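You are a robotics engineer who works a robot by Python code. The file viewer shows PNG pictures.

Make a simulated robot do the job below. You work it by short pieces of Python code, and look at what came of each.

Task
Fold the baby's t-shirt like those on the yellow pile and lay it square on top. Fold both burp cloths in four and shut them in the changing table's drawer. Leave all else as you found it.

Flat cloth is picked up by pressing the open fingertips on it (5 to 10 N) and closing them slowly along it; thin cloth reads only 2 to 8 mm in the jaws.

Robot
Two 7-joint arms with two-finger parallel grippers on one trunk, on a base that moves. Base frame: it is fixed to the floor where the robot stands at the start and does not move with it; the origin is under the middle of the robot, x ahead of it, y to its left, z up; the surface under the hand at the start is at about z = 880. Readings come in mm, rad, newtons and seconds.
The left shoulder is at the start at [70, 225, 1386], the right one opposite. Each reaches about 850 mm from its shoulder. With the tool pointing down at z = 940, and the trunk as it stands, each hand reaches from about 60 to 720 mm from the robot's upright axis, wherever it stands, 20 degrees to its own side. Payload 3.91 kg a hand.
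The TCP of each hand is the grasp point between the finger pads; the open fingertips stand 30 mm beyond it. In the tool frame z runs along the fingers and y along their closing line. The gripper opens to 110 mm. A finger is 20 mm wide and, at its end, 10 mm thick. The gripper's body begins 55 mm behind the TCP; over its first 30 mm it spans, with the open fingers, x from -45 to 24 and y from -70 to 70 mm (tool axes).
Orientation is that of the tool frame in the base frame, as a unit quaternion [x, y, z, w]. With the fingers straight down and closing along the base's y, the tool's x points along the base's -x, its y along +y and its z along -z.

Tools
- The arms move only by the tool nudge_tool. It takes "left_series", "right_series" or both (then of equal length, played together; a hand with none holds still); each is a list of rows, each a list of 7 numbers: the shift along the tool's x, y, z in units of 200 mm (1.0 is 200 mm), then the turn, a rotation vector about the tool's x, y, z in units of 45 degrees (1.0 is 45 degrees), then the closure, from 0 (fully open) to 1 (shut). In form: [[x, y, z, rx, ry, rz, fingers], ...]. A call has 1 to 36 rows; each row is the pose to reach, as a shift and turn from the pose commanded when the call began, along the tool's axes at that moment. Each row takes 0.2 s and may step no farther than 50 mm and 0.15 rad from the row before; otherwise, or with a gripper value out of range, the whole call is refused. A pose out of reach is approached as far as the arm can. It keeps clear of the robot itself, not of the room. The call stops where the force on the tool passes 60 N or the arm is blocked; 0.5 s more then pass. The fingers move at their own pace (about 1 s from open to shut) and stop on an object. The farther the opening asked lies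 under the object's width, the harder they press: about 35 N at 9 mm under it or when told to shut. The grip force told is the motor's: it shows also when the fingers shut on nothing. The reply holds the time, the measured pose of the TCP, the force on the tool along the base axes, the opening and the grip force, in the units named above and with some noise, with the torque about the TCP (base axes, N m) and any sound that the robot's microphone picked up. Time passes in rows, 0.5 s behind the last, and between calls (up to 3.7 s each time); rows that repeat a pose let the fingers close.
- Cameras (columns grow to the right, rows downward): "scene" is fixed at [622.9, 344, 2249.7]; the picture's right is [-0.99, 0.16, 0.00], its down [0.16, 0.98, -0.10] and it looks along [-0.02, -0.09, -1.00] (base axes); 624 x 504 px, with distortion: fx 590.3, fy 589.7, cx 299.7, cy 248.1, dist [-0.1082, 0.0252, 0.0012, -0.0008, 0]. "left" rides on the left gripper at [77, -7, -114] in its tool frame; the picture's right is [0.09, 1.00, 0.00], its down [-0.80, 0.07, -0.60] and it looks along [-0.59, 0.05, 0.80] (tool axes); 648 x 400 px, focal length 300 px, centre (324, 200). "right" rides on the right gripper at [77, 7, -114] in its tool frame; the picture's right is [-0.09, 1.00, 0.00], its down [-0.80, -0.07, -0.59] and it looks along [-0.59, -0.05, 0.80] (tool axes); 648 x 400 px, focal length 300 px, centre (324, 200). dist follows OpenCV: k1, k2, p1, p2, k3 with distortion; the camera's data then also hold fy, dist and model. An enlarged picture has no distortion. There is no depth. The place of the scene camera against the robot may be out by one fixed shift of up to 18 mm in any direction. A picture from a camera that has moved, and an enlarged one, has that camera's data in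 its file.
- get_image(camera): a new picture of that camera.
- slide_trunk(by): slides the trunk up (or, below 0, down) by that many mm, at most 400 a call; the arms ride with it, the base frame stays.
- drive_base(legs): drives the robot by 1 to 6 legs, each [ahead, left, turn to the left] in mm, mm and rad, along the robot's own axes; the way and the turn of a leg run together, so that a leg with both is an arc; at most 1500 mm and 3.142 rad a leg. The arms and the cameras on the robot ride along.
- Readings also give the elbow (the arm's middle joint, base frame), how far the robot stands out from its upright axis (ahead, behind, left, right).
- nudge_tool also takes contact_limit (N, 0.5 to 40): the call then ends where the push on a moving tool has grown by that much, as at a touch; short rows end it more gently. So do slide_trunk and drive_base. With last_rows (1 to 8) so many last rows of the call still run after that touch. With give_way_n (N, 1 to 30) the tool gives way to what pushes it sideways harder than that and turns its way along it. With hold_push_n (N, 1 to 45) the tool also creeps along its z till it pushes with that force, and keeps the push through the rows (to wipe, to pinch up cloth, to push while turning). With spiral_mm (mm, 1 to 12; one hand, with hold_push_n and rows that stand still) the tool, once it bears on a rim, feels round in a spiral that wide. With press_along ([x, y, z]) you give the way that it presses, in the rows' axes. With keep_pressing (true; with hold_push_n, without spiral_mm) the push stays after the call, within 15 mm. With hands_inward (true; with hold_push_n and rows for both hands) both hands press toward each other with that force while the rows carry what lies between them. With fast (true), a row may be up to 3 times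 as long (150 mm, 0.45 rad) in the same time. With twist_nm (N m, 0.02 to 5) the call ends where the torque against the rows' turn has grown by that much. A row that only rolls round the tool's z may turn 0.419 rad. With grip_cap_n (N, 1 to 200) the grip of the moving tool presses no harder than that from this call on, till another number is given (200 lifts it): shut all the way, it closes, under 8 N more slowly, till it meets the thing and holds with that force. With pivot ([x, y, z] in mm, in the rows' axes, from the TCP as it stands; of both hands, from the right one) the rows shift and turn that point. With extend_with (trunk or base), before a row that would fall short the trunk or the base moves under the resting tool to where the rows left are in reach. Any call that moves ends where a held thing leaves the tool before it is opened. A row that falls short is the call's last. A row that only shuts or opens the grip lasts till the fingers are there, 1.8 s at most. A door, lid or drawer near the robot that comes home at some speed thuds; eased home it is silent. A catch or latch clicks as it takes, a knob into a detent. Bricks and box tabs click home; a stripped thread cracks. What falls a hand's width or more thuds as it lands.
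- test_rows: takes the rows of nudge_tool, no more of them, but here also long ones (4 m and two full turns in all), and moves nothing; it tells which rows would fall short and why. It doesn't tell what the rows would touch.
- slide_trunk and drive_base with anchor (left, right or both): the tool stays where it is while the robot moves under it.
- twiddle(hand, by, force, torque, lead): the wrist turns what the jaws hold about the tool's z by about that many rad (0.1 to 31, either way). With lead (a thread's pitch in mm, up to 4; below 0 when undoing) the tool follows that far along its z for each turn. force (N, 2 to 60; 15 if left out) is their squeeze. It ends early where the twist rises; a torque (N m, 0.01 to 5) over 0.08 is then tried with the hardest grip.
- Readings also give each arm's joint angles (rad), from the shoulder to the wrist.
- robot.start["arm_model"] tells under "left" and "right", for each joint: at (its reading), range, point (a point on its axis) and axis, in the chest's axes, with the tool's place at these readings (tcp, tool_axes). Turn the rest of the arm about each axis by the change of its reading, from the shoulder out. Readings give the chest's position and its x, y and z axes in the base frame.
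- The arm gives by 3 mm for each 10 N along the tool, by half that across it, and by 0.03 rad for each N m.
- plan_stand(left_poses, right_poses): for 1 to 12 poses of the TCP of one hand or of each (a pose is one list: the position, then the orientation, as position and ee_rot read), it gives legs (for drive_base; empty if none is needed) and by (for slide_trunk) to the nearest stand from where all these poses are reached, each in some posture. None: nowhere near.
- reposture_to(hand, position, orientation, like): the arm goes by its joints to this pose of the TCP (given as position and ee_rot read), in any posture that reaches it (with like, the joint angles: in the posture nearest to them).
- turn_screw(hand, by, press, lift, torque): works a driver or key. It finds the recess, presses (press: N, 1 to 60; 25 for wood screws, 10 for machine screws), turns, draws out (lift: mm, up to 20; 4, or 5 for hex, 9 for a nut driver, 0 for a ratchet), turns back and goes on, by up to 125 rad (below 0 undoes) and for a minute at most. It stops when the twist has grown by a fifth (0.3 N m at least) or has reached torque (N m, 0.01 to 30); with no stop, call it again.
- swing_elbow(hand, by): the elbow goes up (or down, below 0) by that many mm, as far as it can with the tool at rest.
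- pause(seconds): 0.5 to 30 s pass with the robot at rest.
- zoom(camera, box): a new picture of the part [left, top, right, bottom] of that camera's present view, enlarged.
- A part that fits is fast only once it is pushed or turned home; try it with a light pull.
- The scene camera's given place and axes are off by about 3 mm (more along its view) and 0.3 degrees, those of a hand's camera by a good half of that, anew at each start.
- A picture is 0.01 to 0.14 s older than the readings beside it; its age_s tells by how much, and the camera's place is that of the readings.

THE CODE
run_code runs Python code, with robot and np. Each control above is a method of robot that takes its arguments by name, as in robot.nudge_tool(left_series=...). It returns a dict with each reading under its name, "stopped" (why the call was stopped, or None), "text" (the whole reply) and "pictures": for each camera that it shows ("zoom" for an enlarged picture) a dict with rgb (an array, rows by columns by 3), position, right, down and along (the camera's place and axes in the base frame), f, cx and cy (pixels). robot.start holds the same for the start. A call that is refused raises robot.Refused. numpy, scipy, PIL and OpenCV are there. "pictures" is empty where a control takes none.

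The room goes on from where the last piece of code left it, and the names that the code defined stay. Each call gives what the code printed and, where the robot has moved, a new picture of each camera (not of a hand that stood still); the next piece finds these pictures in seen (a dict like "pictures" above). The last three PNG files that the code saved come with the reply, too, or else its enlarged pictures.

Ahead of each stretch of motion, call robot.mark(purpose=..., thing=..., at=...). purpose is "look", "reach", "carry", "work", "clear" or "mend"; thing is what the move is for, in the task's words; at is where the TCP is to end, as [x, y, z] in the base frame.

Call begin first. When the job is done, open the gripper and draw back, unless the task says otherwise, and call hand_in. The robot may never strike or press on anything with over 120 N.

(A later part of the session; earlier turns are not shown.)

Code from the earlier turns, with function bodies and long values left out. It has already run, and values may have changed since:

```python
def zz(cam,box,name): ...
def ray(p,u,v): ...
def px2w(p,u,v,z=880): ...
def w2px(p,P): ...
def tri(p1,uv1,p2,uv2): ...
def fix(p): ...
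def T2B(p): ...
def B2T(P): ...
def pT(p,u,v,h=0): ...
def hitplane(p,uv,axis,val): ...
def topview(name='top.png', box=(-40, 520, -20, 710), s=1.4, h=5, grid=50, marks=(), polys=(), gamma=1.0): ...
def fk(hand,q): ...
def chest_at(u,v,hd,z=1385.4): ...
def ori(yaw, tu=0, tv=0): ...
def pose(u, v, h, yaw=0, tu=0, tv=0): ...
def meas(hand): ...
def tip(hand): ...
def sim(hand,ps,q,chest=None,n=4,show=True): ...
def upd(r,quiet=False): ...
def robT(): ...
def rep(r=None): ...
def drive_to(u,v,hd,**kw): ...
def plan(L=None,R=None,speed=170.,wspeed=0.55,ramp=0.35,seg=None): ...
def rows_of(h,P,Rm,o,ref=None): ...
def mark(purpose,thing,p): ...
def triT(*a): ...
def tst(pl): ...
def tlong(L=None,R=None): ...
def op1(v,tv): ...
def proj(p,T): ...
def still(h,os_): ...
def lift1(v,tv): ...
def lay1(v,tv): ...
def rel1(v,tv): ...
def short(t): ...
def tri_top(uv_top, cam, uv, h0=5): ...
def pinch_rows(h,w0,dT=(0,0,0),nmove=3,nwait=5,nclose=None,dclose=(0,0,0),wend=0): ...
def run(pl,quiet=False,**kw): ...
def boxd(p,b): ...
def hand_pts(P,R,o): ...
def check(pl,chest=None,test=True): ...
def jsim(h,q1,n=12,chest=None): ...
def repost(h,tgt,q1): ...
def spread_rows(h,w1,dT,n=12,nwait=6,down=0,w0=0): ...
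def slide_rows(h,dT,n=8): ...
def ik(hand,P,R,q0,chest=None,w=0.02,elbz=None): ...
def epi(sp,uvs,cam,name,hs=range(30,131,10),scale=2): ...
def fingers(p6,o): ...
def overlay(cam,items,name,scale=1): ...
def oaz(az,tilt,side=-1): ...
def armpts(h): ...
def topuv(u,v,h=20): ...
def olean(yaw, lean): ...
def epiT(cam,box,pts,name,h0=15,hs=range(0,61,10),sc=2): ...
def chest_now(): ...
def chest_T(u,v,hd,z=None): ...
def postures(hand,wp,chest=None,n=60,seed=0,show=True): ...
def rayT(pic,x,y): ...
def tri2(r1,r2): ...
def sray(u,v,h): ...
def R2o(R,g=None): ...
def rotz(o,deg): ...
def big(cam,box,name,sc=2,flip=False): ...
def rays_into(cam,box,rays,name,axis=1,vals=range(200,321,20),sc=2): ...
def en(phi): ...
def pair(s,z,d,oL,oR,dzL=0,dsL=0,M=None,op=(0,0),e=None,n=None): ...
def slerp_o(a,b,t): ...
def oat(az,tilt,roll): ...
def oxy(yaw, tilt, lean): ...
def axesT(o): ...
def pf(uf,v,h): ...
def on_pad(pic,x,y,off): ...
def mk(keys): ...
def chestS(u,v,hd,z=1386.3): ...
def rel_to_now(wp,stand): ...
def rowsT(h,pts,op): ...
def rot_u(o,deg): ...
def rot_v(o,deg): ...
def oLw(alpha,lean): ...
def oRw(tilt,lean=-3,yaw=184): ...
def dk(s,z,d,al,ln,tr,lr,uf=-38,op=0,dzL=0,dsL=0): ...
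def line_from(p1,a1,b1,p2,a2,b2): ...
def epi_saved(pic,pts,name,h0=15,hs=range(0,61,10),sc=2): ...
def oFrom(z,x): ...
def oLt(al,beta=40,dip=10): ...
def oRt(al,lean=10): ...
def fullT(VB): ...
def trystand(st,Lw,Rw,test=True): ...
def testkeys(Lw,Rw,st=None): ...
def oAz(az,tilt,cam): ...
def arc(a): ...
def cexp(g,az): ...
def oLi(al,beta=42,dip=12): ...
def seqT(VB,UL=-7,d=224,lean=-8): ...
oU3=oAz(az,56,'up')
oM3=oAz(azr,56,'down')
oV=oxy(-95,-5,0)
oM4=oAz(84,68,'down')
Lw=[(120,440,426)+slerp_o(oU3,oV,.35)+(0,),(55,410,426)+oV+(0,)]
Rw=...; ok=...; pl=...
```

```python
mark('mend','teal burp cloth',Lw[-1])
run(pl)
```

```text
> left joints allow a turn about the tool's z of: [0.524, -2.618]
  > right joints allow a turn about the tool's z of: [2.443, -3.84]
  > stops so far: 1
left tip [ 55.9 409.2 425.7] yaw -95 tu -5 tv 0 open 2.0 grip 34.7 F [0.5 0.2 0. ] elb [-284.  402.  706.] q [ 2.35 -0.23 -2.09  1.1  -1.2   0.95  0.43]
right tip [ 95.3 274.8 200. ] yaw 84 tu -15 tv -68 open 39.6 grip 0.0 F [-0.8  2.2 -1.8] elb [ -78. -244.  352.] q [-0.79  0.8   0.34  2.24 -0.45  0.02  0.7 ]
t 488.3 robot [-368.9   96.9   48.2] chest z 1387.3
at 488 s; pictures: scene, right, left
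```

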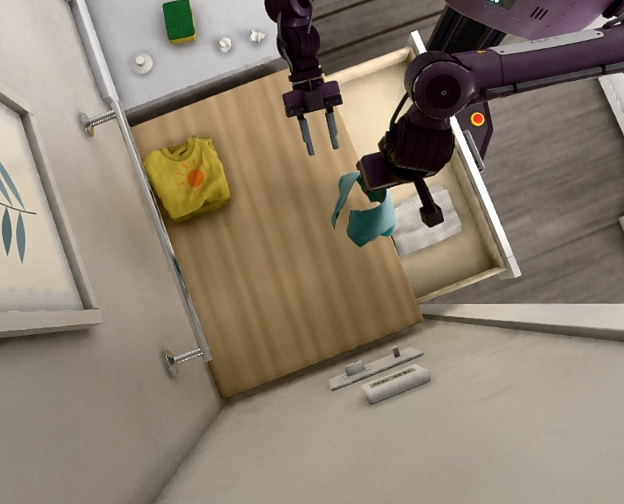

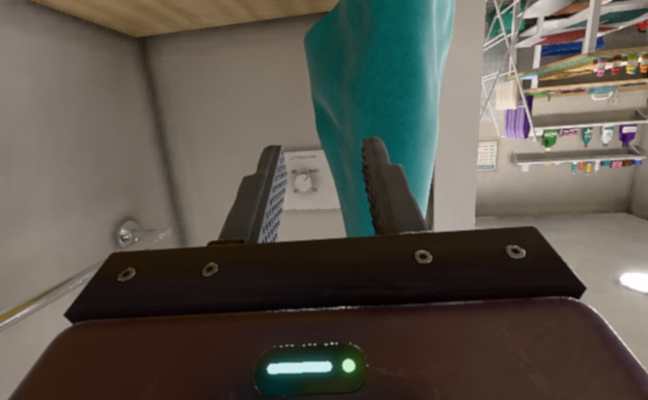

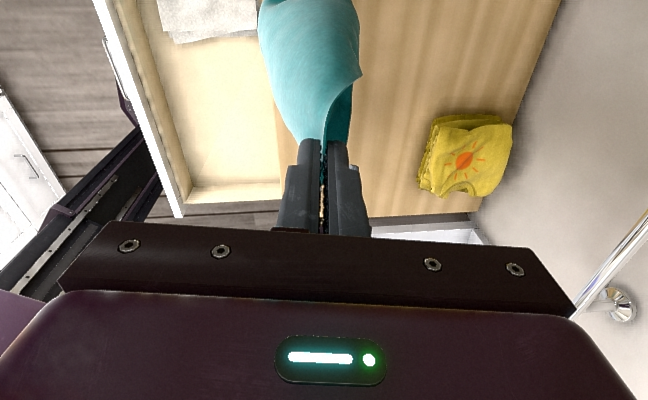

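```python
zl=big('left',[0,0,648,400],'l.png')
zs=big('scene',[270,110,450,270],'s.png')
zr=big('right',[0,0,648,400],'r.png')
```

```text
at 491 s; pictures: l.png, s.png, r.png
```

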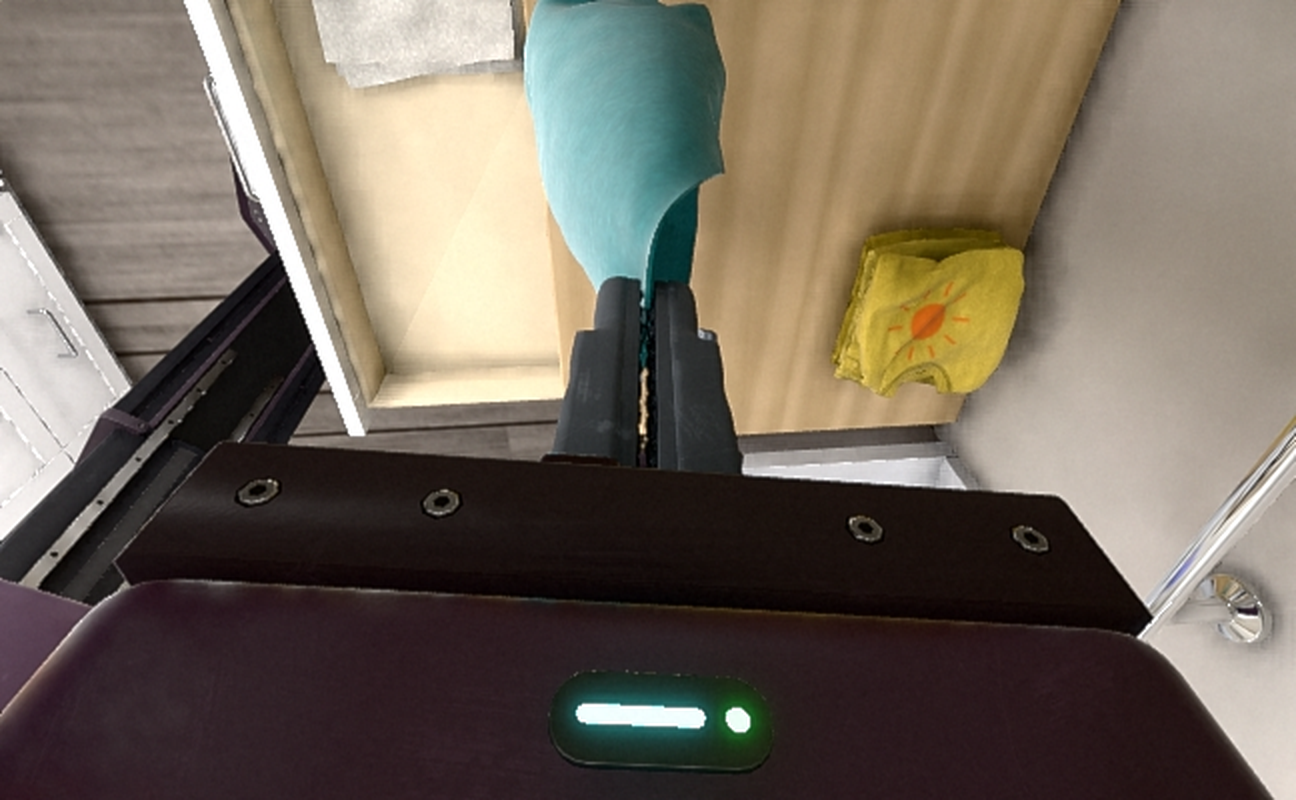

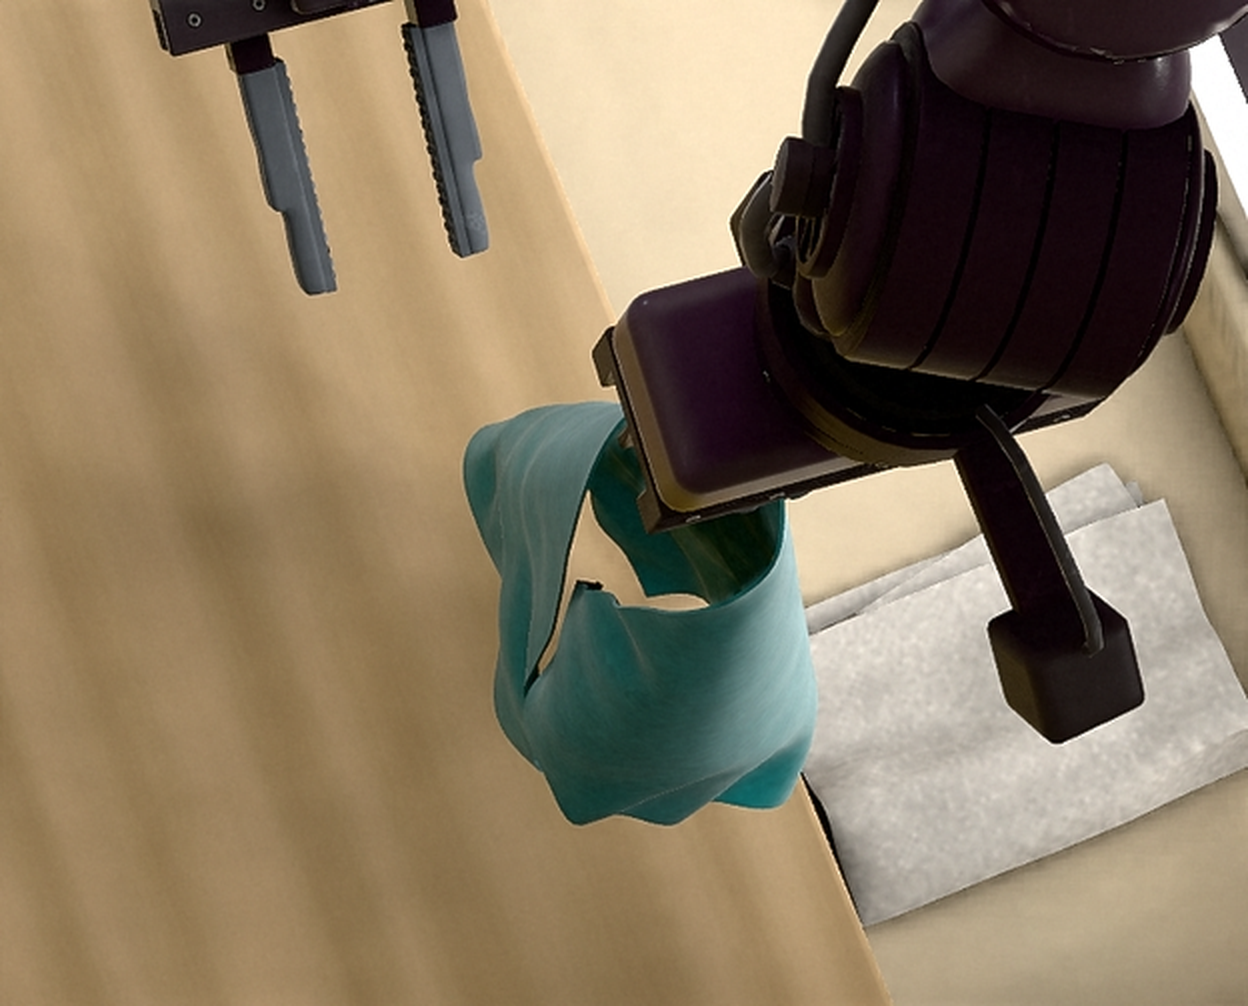

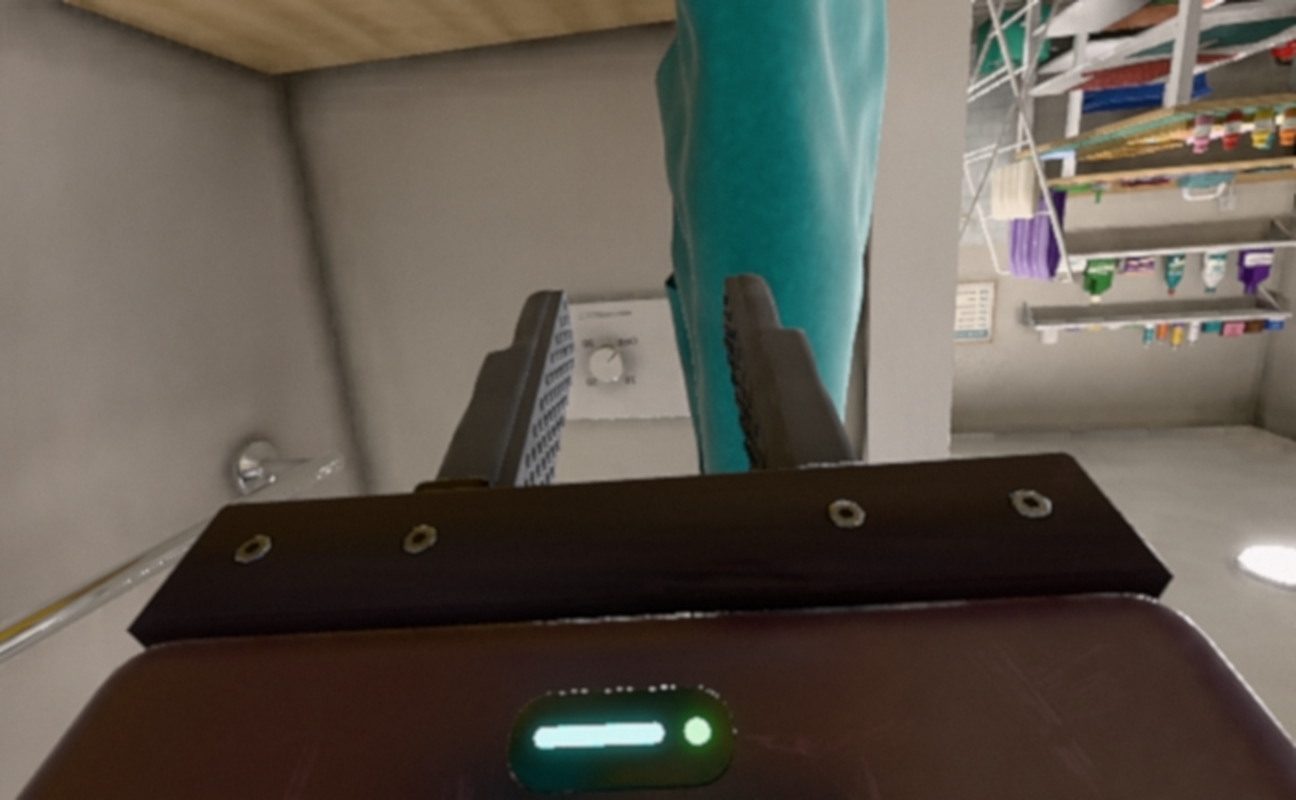

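```python
zl=big('left',[300,0,400,150],'l.png')
zs=big('scene',[325,175,385,235],'s.png')
zr=big('right',[300,100,400,200],'r.png')
```

```text
at 492 s; pictures: l.png, s.png, r.png
```

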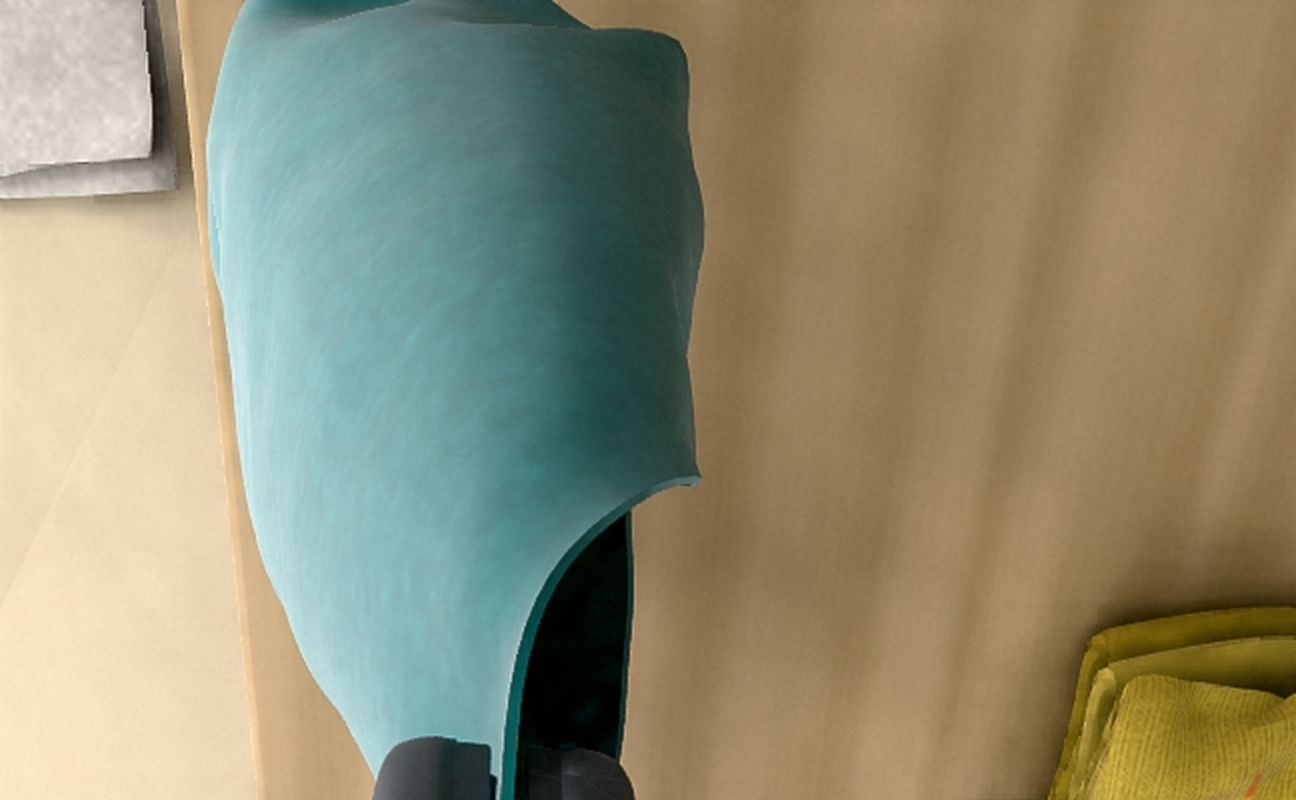

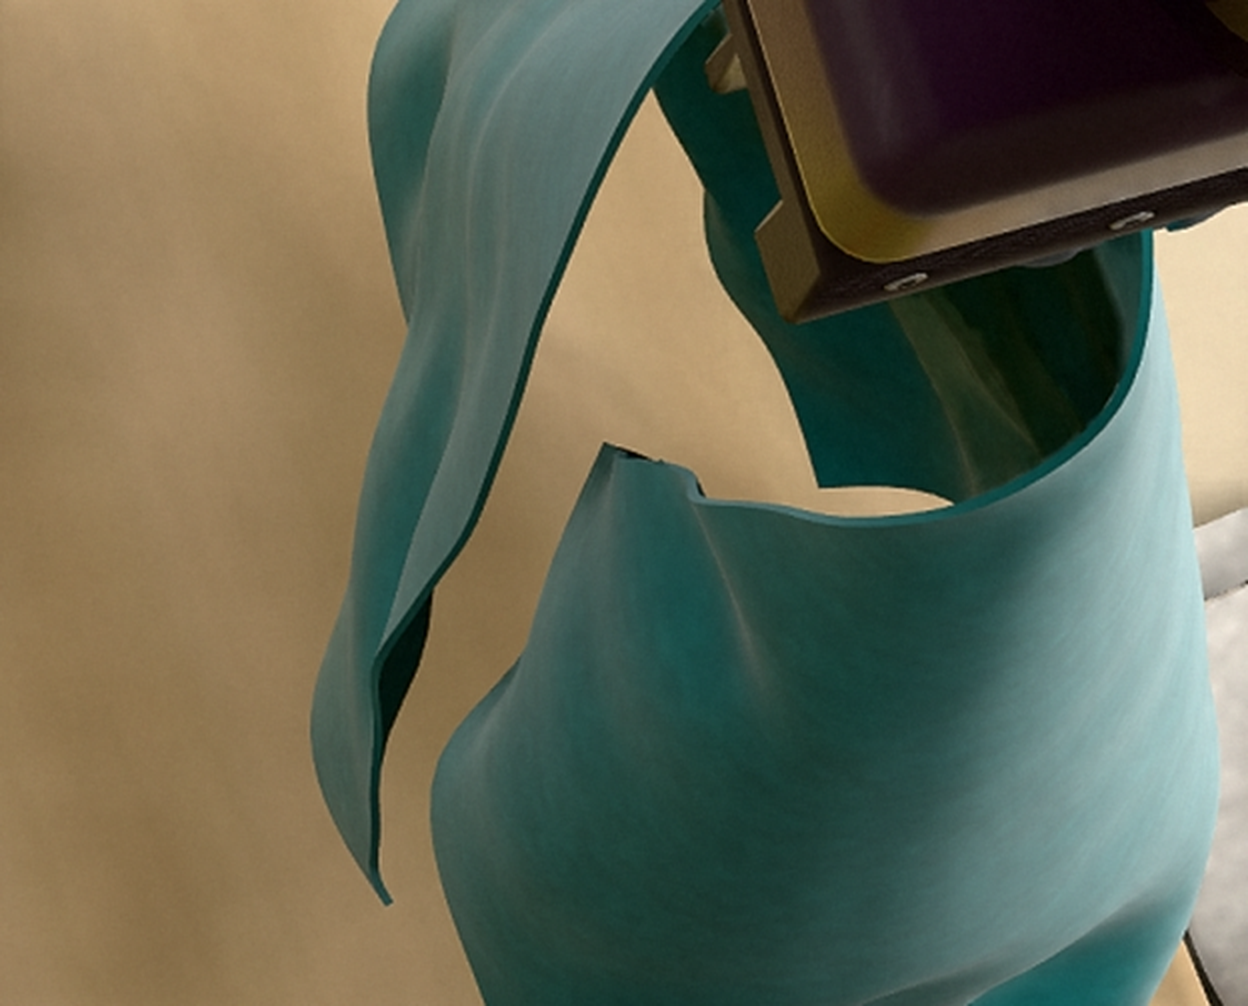

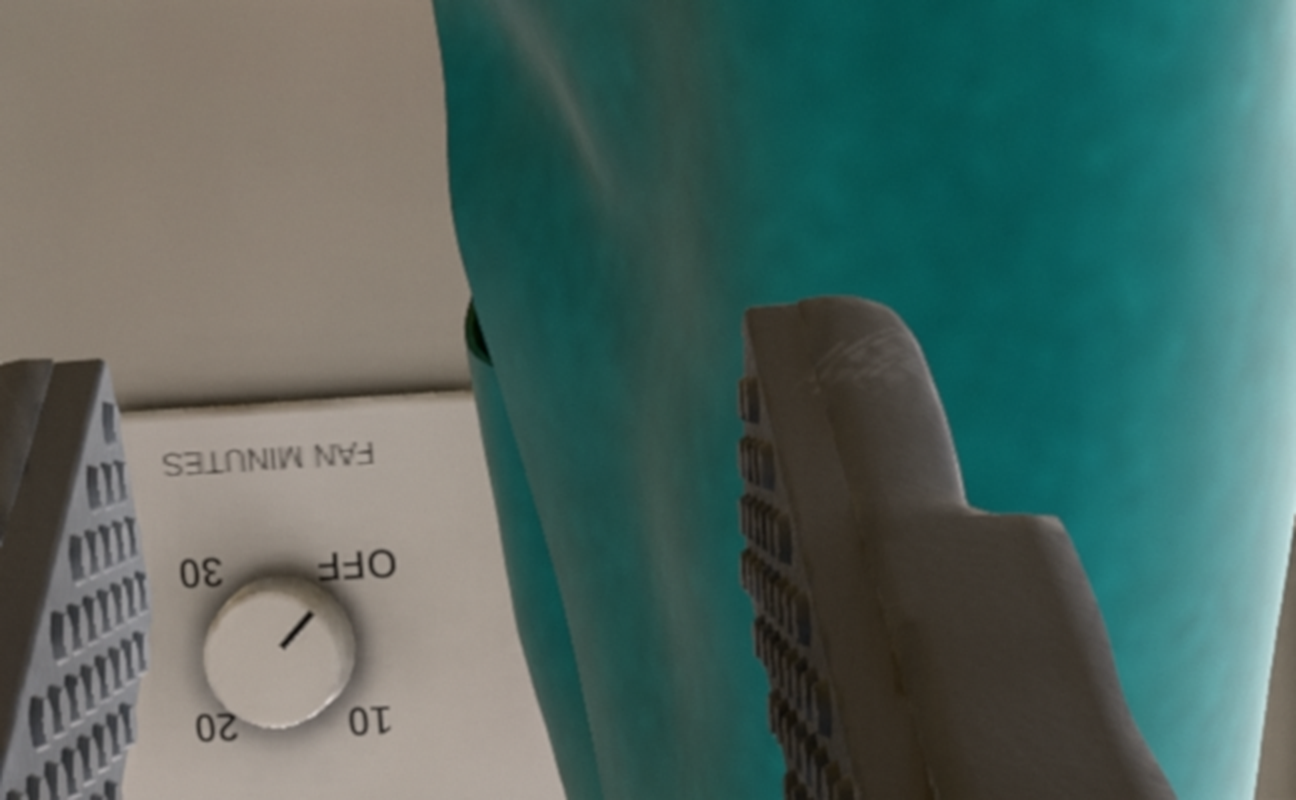

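```python
S=lambda x,y:rayT(zs,x/2,y/2); Lr=lambda x,y:rayT(zl,x/2,y/2); Rr_=lambda x,y:rayT(zr,x/2,y/2)
print('S-L',tri2(S(606,443),Lr(700,478)))
print('S-R',tri2(S(606,443),Rr_(467,335)))
print('L-R',tri2(Lr(700,478),Rr_(467,335)))
rays=[S(606,443),S(693,480),S(860,522),S(545,600),S(440,770),S(480,510),S(545,310)]
z1=rays_into('left',[300,0,400,150],rays[:5],'l.png',axis=2,vals=range(100,341,20))
z2=rays_into('right',[280,0,420,240],rays[:5]+rays[5:6],'r.png',axis=2,vals=range(100,341,20))
```

```text
S-L (array([ 94.98, 407.94, 313.42]), np.float64(4.656062706365644))
S-R (array([ 92.57, 389.37, 200.88]), np.float64(30.89185298271021))
L-R (array([112.94, 377.77, 199.92]), np.float64(13.2144880645569))
0 [array([ 62., 378., 100.]), array([ 68., 383., 140.]), array([ 74., 388., 180.]), array([ 80., 394., 220.]), array([ 86., 399., 260.]), array([ 92., 404., 300.]), array([ 98., 409., 340.])]
1 [array([ 53., 386., 100.]), array([ 59., 391., 140.]), array([ 66., 396., 180.]), array([ 72., 401., 220.]), array([ 78., 406., 260.]), array([ 84., 411., 300.]), array([ 91., 416., 340.])]
2 [array([ 35., 399., 100.]), array([ 42., 404., 140.]), array([ 48., 408., 180.]), array([ 55., 413., 220.]), array([ 62., 418., 260.]), array([ 69., 422., 300.]), array([ 76., 427., 340.])]
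3 [array([ 77., 394., 100.]), array([ 82., 399., 140.]), array([ 88., 404., 180.]), array([ 94., 408., 220.]), array([ 99., 413., 260.]), array([105., 418., 300.]), array([110., 423., 340.])]
4 [array([ 98., 410., 100.]), array([103., 414., 140.]), array([108., 419., 180.]), array([113., 423., 220.]), array([117., 427., 260.]), array([122., 431., 300.]), array([127., 436., 340.])]
0 [array([ 62., 378., 100.]), array([ 68., 383., 140.]), array([ 74., 388., 180.]), array([ 80., 394., 220.]), array([ 86., 399., 260.]), array([ 92., 404., 300.]), array([ 98., 409., 340.])]
1 [array([ 53., 386., 100.]), array([ 59., 391., 140.]), array([ 66., 396., 180.]), array([ 72., 401., 220.]), array([ 78., 406., 260.]), array([ 84., 411., 300.]), array([ 91., 416., 340.])]
2 [array([ 35., 399., 100.]), array([ 42., 404., 140.]), array([ 48., 408., 180.]), array([ 55., 413., 220.]), array([ 62., 418., 260.]), array([ 69., 422., 300.]), array([ 76., 427., 340.])]
3 [array([ 77., 394., 100.]), array([ 82., 399., 140.]), array([ 88., 404., 180.]), array([ 94., 408., 220.]), array([ 99., 413., 260.]), array([105., 418., 300.]), array([110., 423., 340.])]
4 [array([ 98., 410., 100.]), array([103., 414., 140.]), array([108., 419., 180.]), array([113., 423., 220.]), array([117., 427., 260.]), array([122., 431., 300.]), array([127., 436., 340.])]
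5 [array([ 81., 380., 100.]), array([ 86., 385., 140.]), array([ 91., 390., 180.]), array([ 97., 396., 220.]), array([102., 401., 260.]), array([108., 406., 300.]), array([113., 411., 340.])]
at 492 s; pictures: l.png, r.png
```

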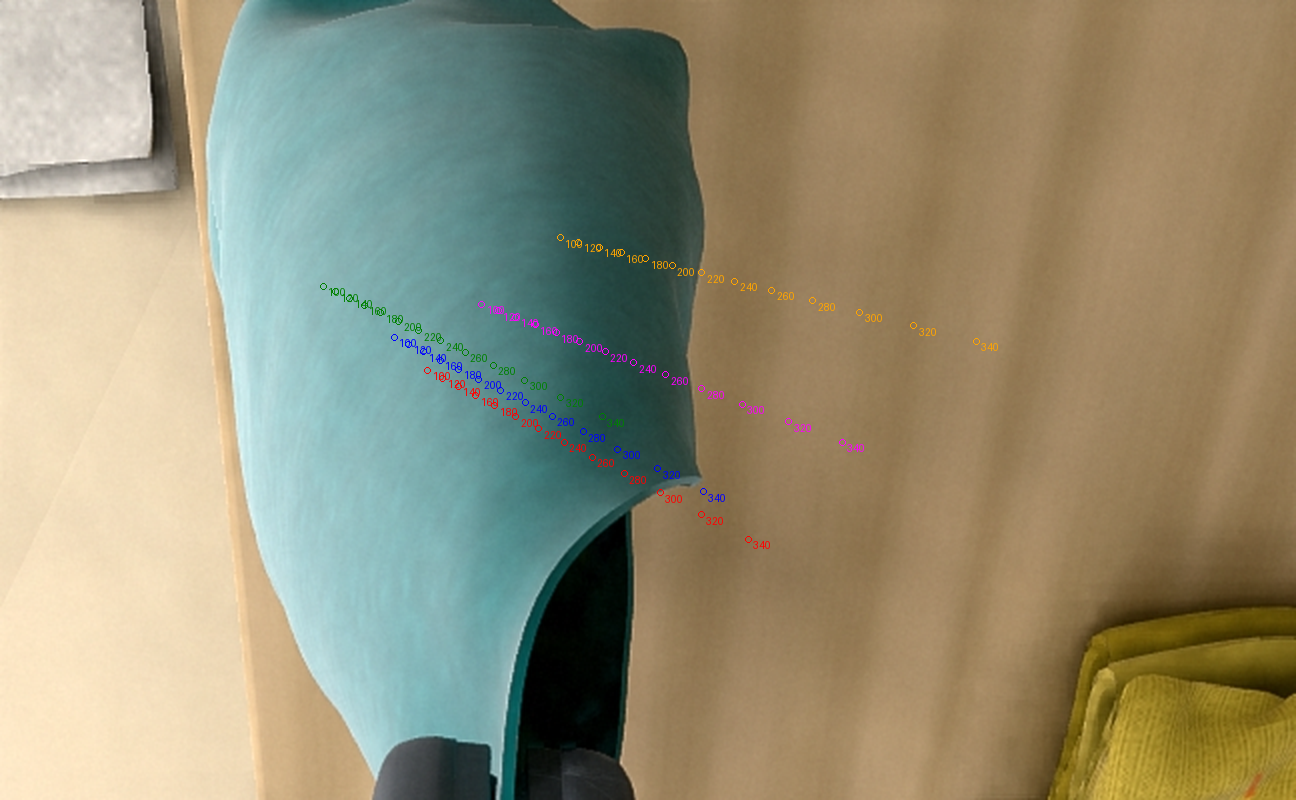

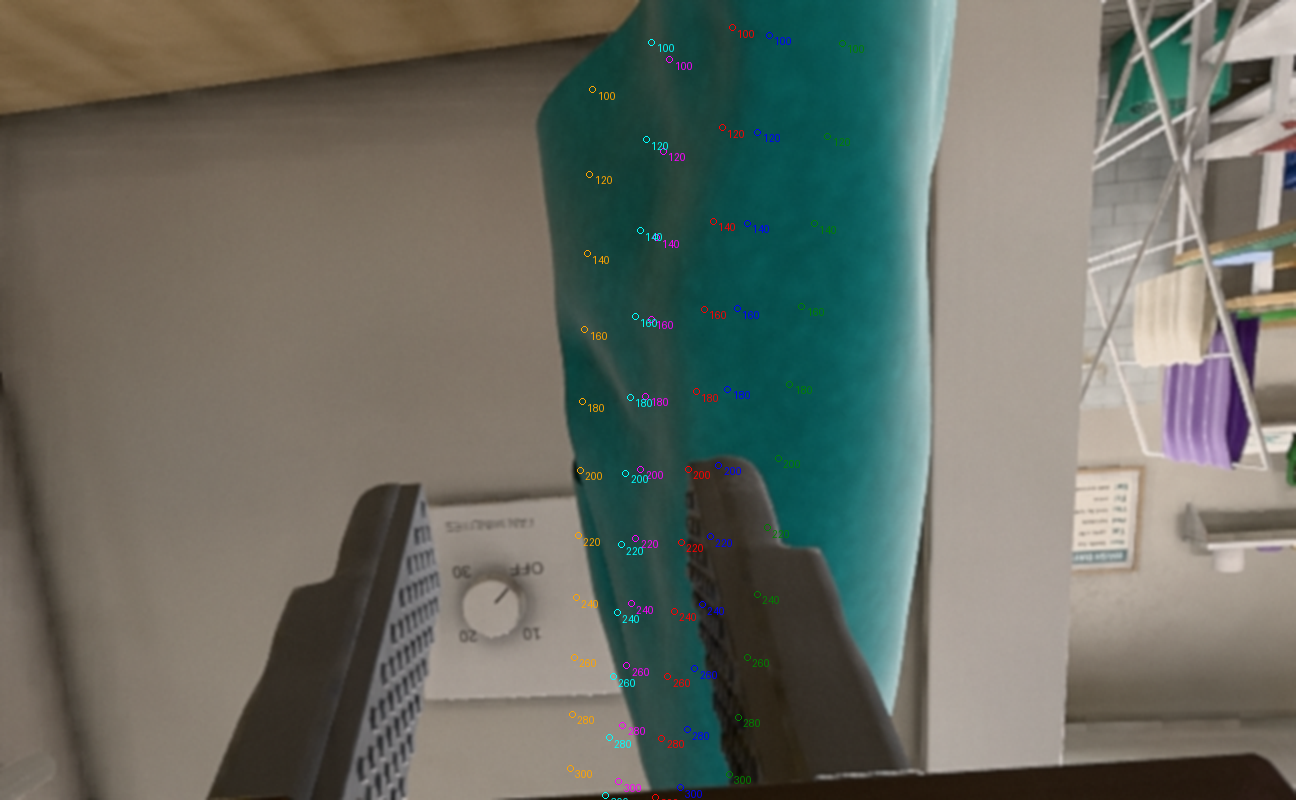

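```python
zl=big('left',[280,0,400,150],'l.png')
zs=big('scene',[325,165,395,235],'s.png')
zr=big('right',[280,0,450,240],'r.png')
```

```text
at 492 s; pictures: l.png, s.png, r.png
```

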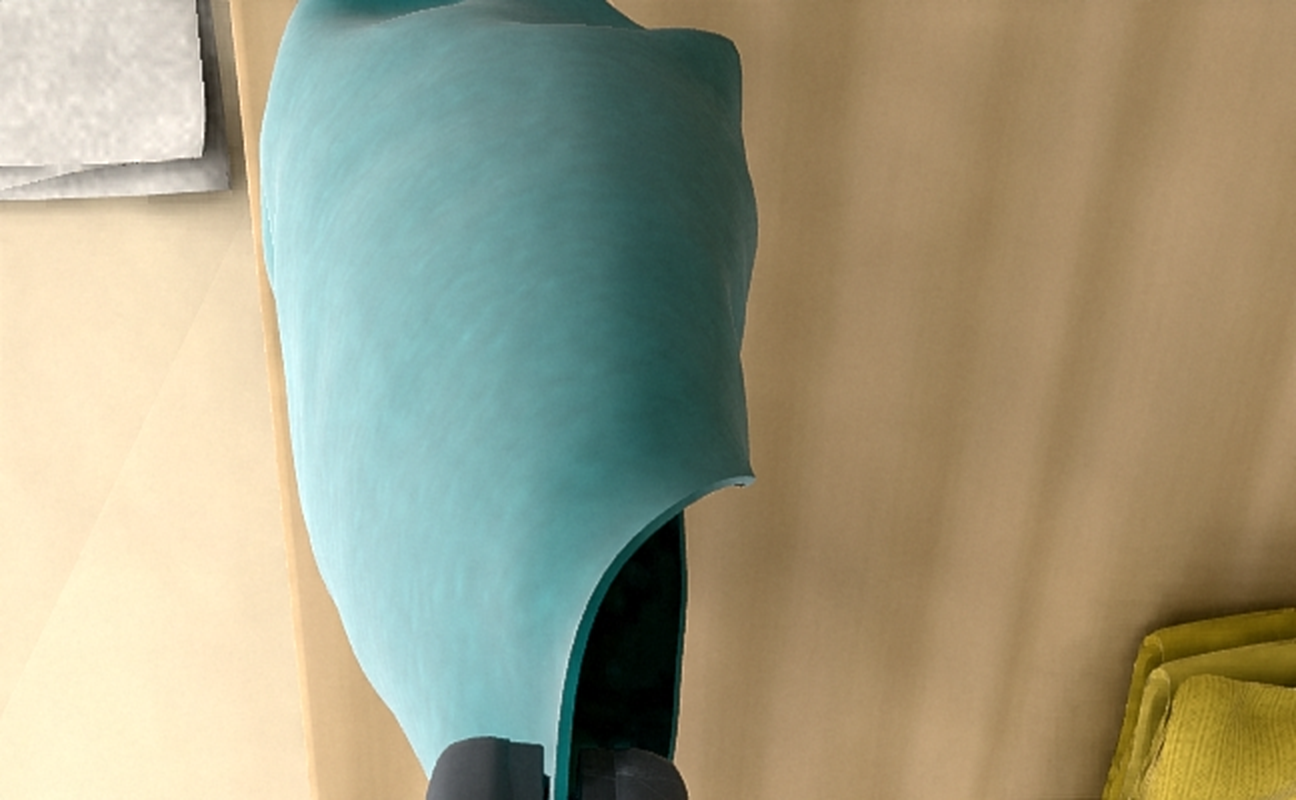

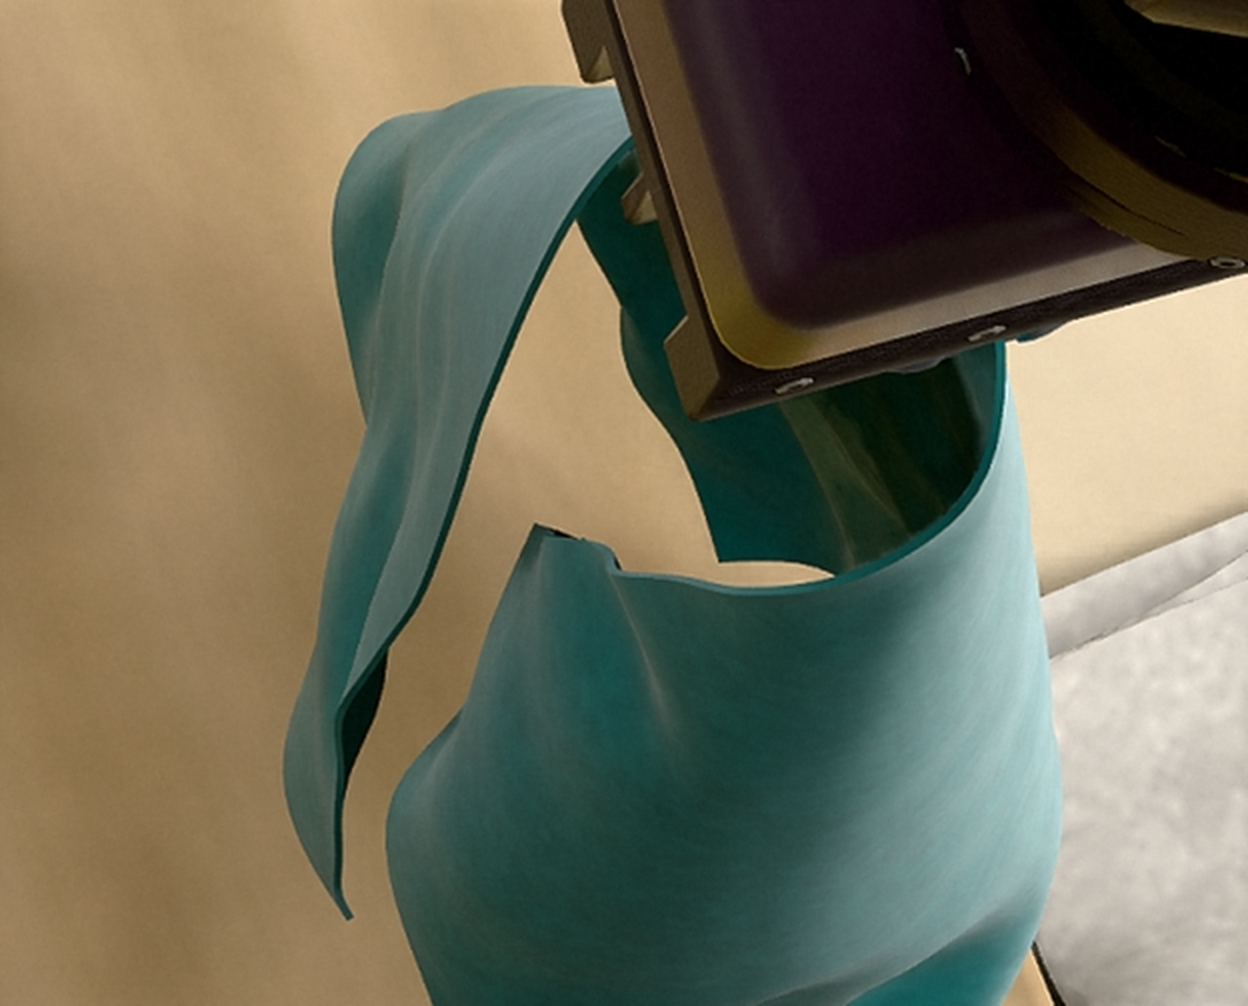

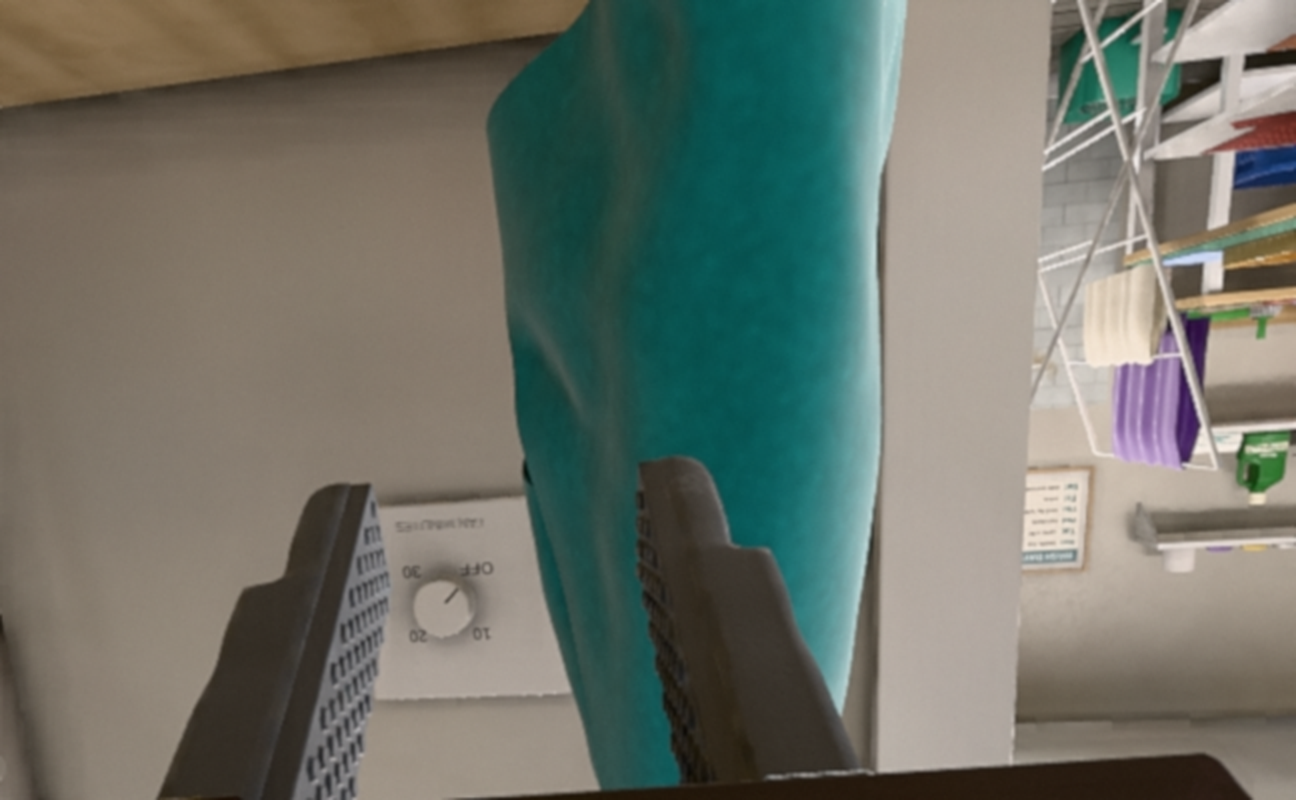

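```python
S=lambda x,y:rayT(zs,x/2,y/2); Lr=lambda x,y:rayT(zl,x/2,y/2)
Lpts=np.array([(563,780),(566,720),(578,650),(600,590),(635,542),(680,505),(720,485),(750,478),(752,484),(738,486)],float)
Ld=np.array([a+(b-a)*t for a,b in zip(Lpts[:-1],Lpts[1:]) for t in np.linspace(0,1,10)])
for p in [(1000,400),(985,470),(940,528),(880,566),(820,586),(760,592),(690,582),(620,574),(610,552),(580,538),(538,526)]:
    res=[(tri2(S(*p),Lr(*q)),q) for q in Ld]; (P,e),q=min(res,key=lambda t:t[0][1])
    print(p,P.round(),round(e,1),q.round())
print(B2T(np.array(zl['position'])).round(),tip('left').round())
```

```text
(1000, 400) [ 56. 426. 427.] 0.0 [574. 673.]
(985, 470) [ 60. 432. 421.] 0.1 [604. 585.]
(940, 528) [ 66. 436. 414.] 0.2 [660. 521.]
(880, 566) [ 73. 437. 407.] 0.2 [716. 487.]
(820, 586) [ 78. 435. 397.] 0.5 [750. 478.]
(760, 592) [ 82. 431. 381.] 1.8 [750. 478.]
(690, 582) [ 86. 425. 360.] 1.3 [750. 478.]
(620, 574) [ 90. 418. 339.] 1.0 [750. 478.]
(610, 552) [ 90. 415. 334.] 0.0 [740. 486.]
(580, 538) [ 90. 410. 317.] 0.2 [720. 485.]
(538, 526) [ 92. 404. 300.] 0.0 [711. 489.]
[ 42. 486. 568.] [ 56. 409. 426.]
at 492 s; pictures: none, as the robot has not moved
```

```python
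oF=rotz(oxy(-90,-68,0),-20)
Lw=[(110,410,426)+oF+(0,)]
pl=plan(L=Lw,speed=90,wspeed=0.5,ramp=0.8)
if check(pl):
    mark('mend','teal burp cloth',Lw[-1])
    run(pl)
```

```text
left 16 rows; err [0. 0.] table 404 {} end elbow [-417.  583.  586.] q [ 1.88  0.55 -1.87  1.81 -0.19  0.03  0.23]
between arms (253, 'hand', 'hand', 15)
every row is in reach
  > left joints allow a turn about the tool's z of: [3.665, -3.665]
  > stops so far: 1
left tip [109.4 409.7 425.5] yaw -110 tu -66 tv 40 open 2.0 grip 34.8 F [ 2.2 -2.5  1.4] elb [-421.  585.  582.] q [ 1.87  0.55 -1.84  1.82 -0.22  0.02  0.23]
right tip [ 95.1 275.1 200.2] yaw 84 tu -15 tv -68 open 39.6 grip 0.1 F [-1.2  2.1 -2.2] elb [ -78. -244.  352.] q [-0.79  0.8   0.34  2.24 -0.45  0.03  0.7 ]
t 495.4 robot [-368.9   96.9   48.2] chest z 1387.0
at 495 s; pictures: scene, left
```

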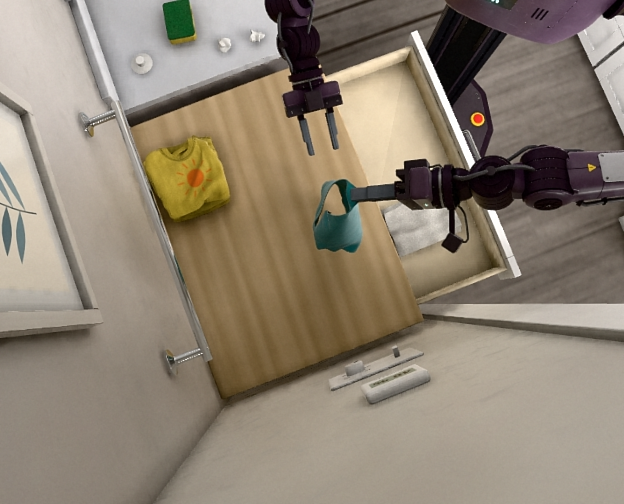

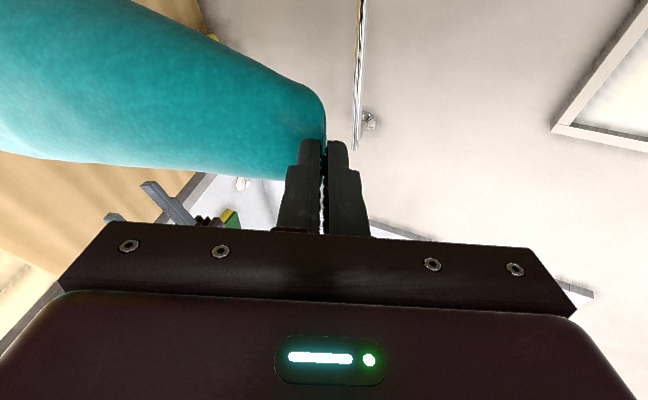

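```python
zl=big('left',[0,0,648,400],'l.png')
zs=big('scene',[270,130,430,270],'s.png')
zr=big('right',[0,0,648,400],'r.png')
```

```text
at 496 s; pictures: l.png, s.png, r.png
```

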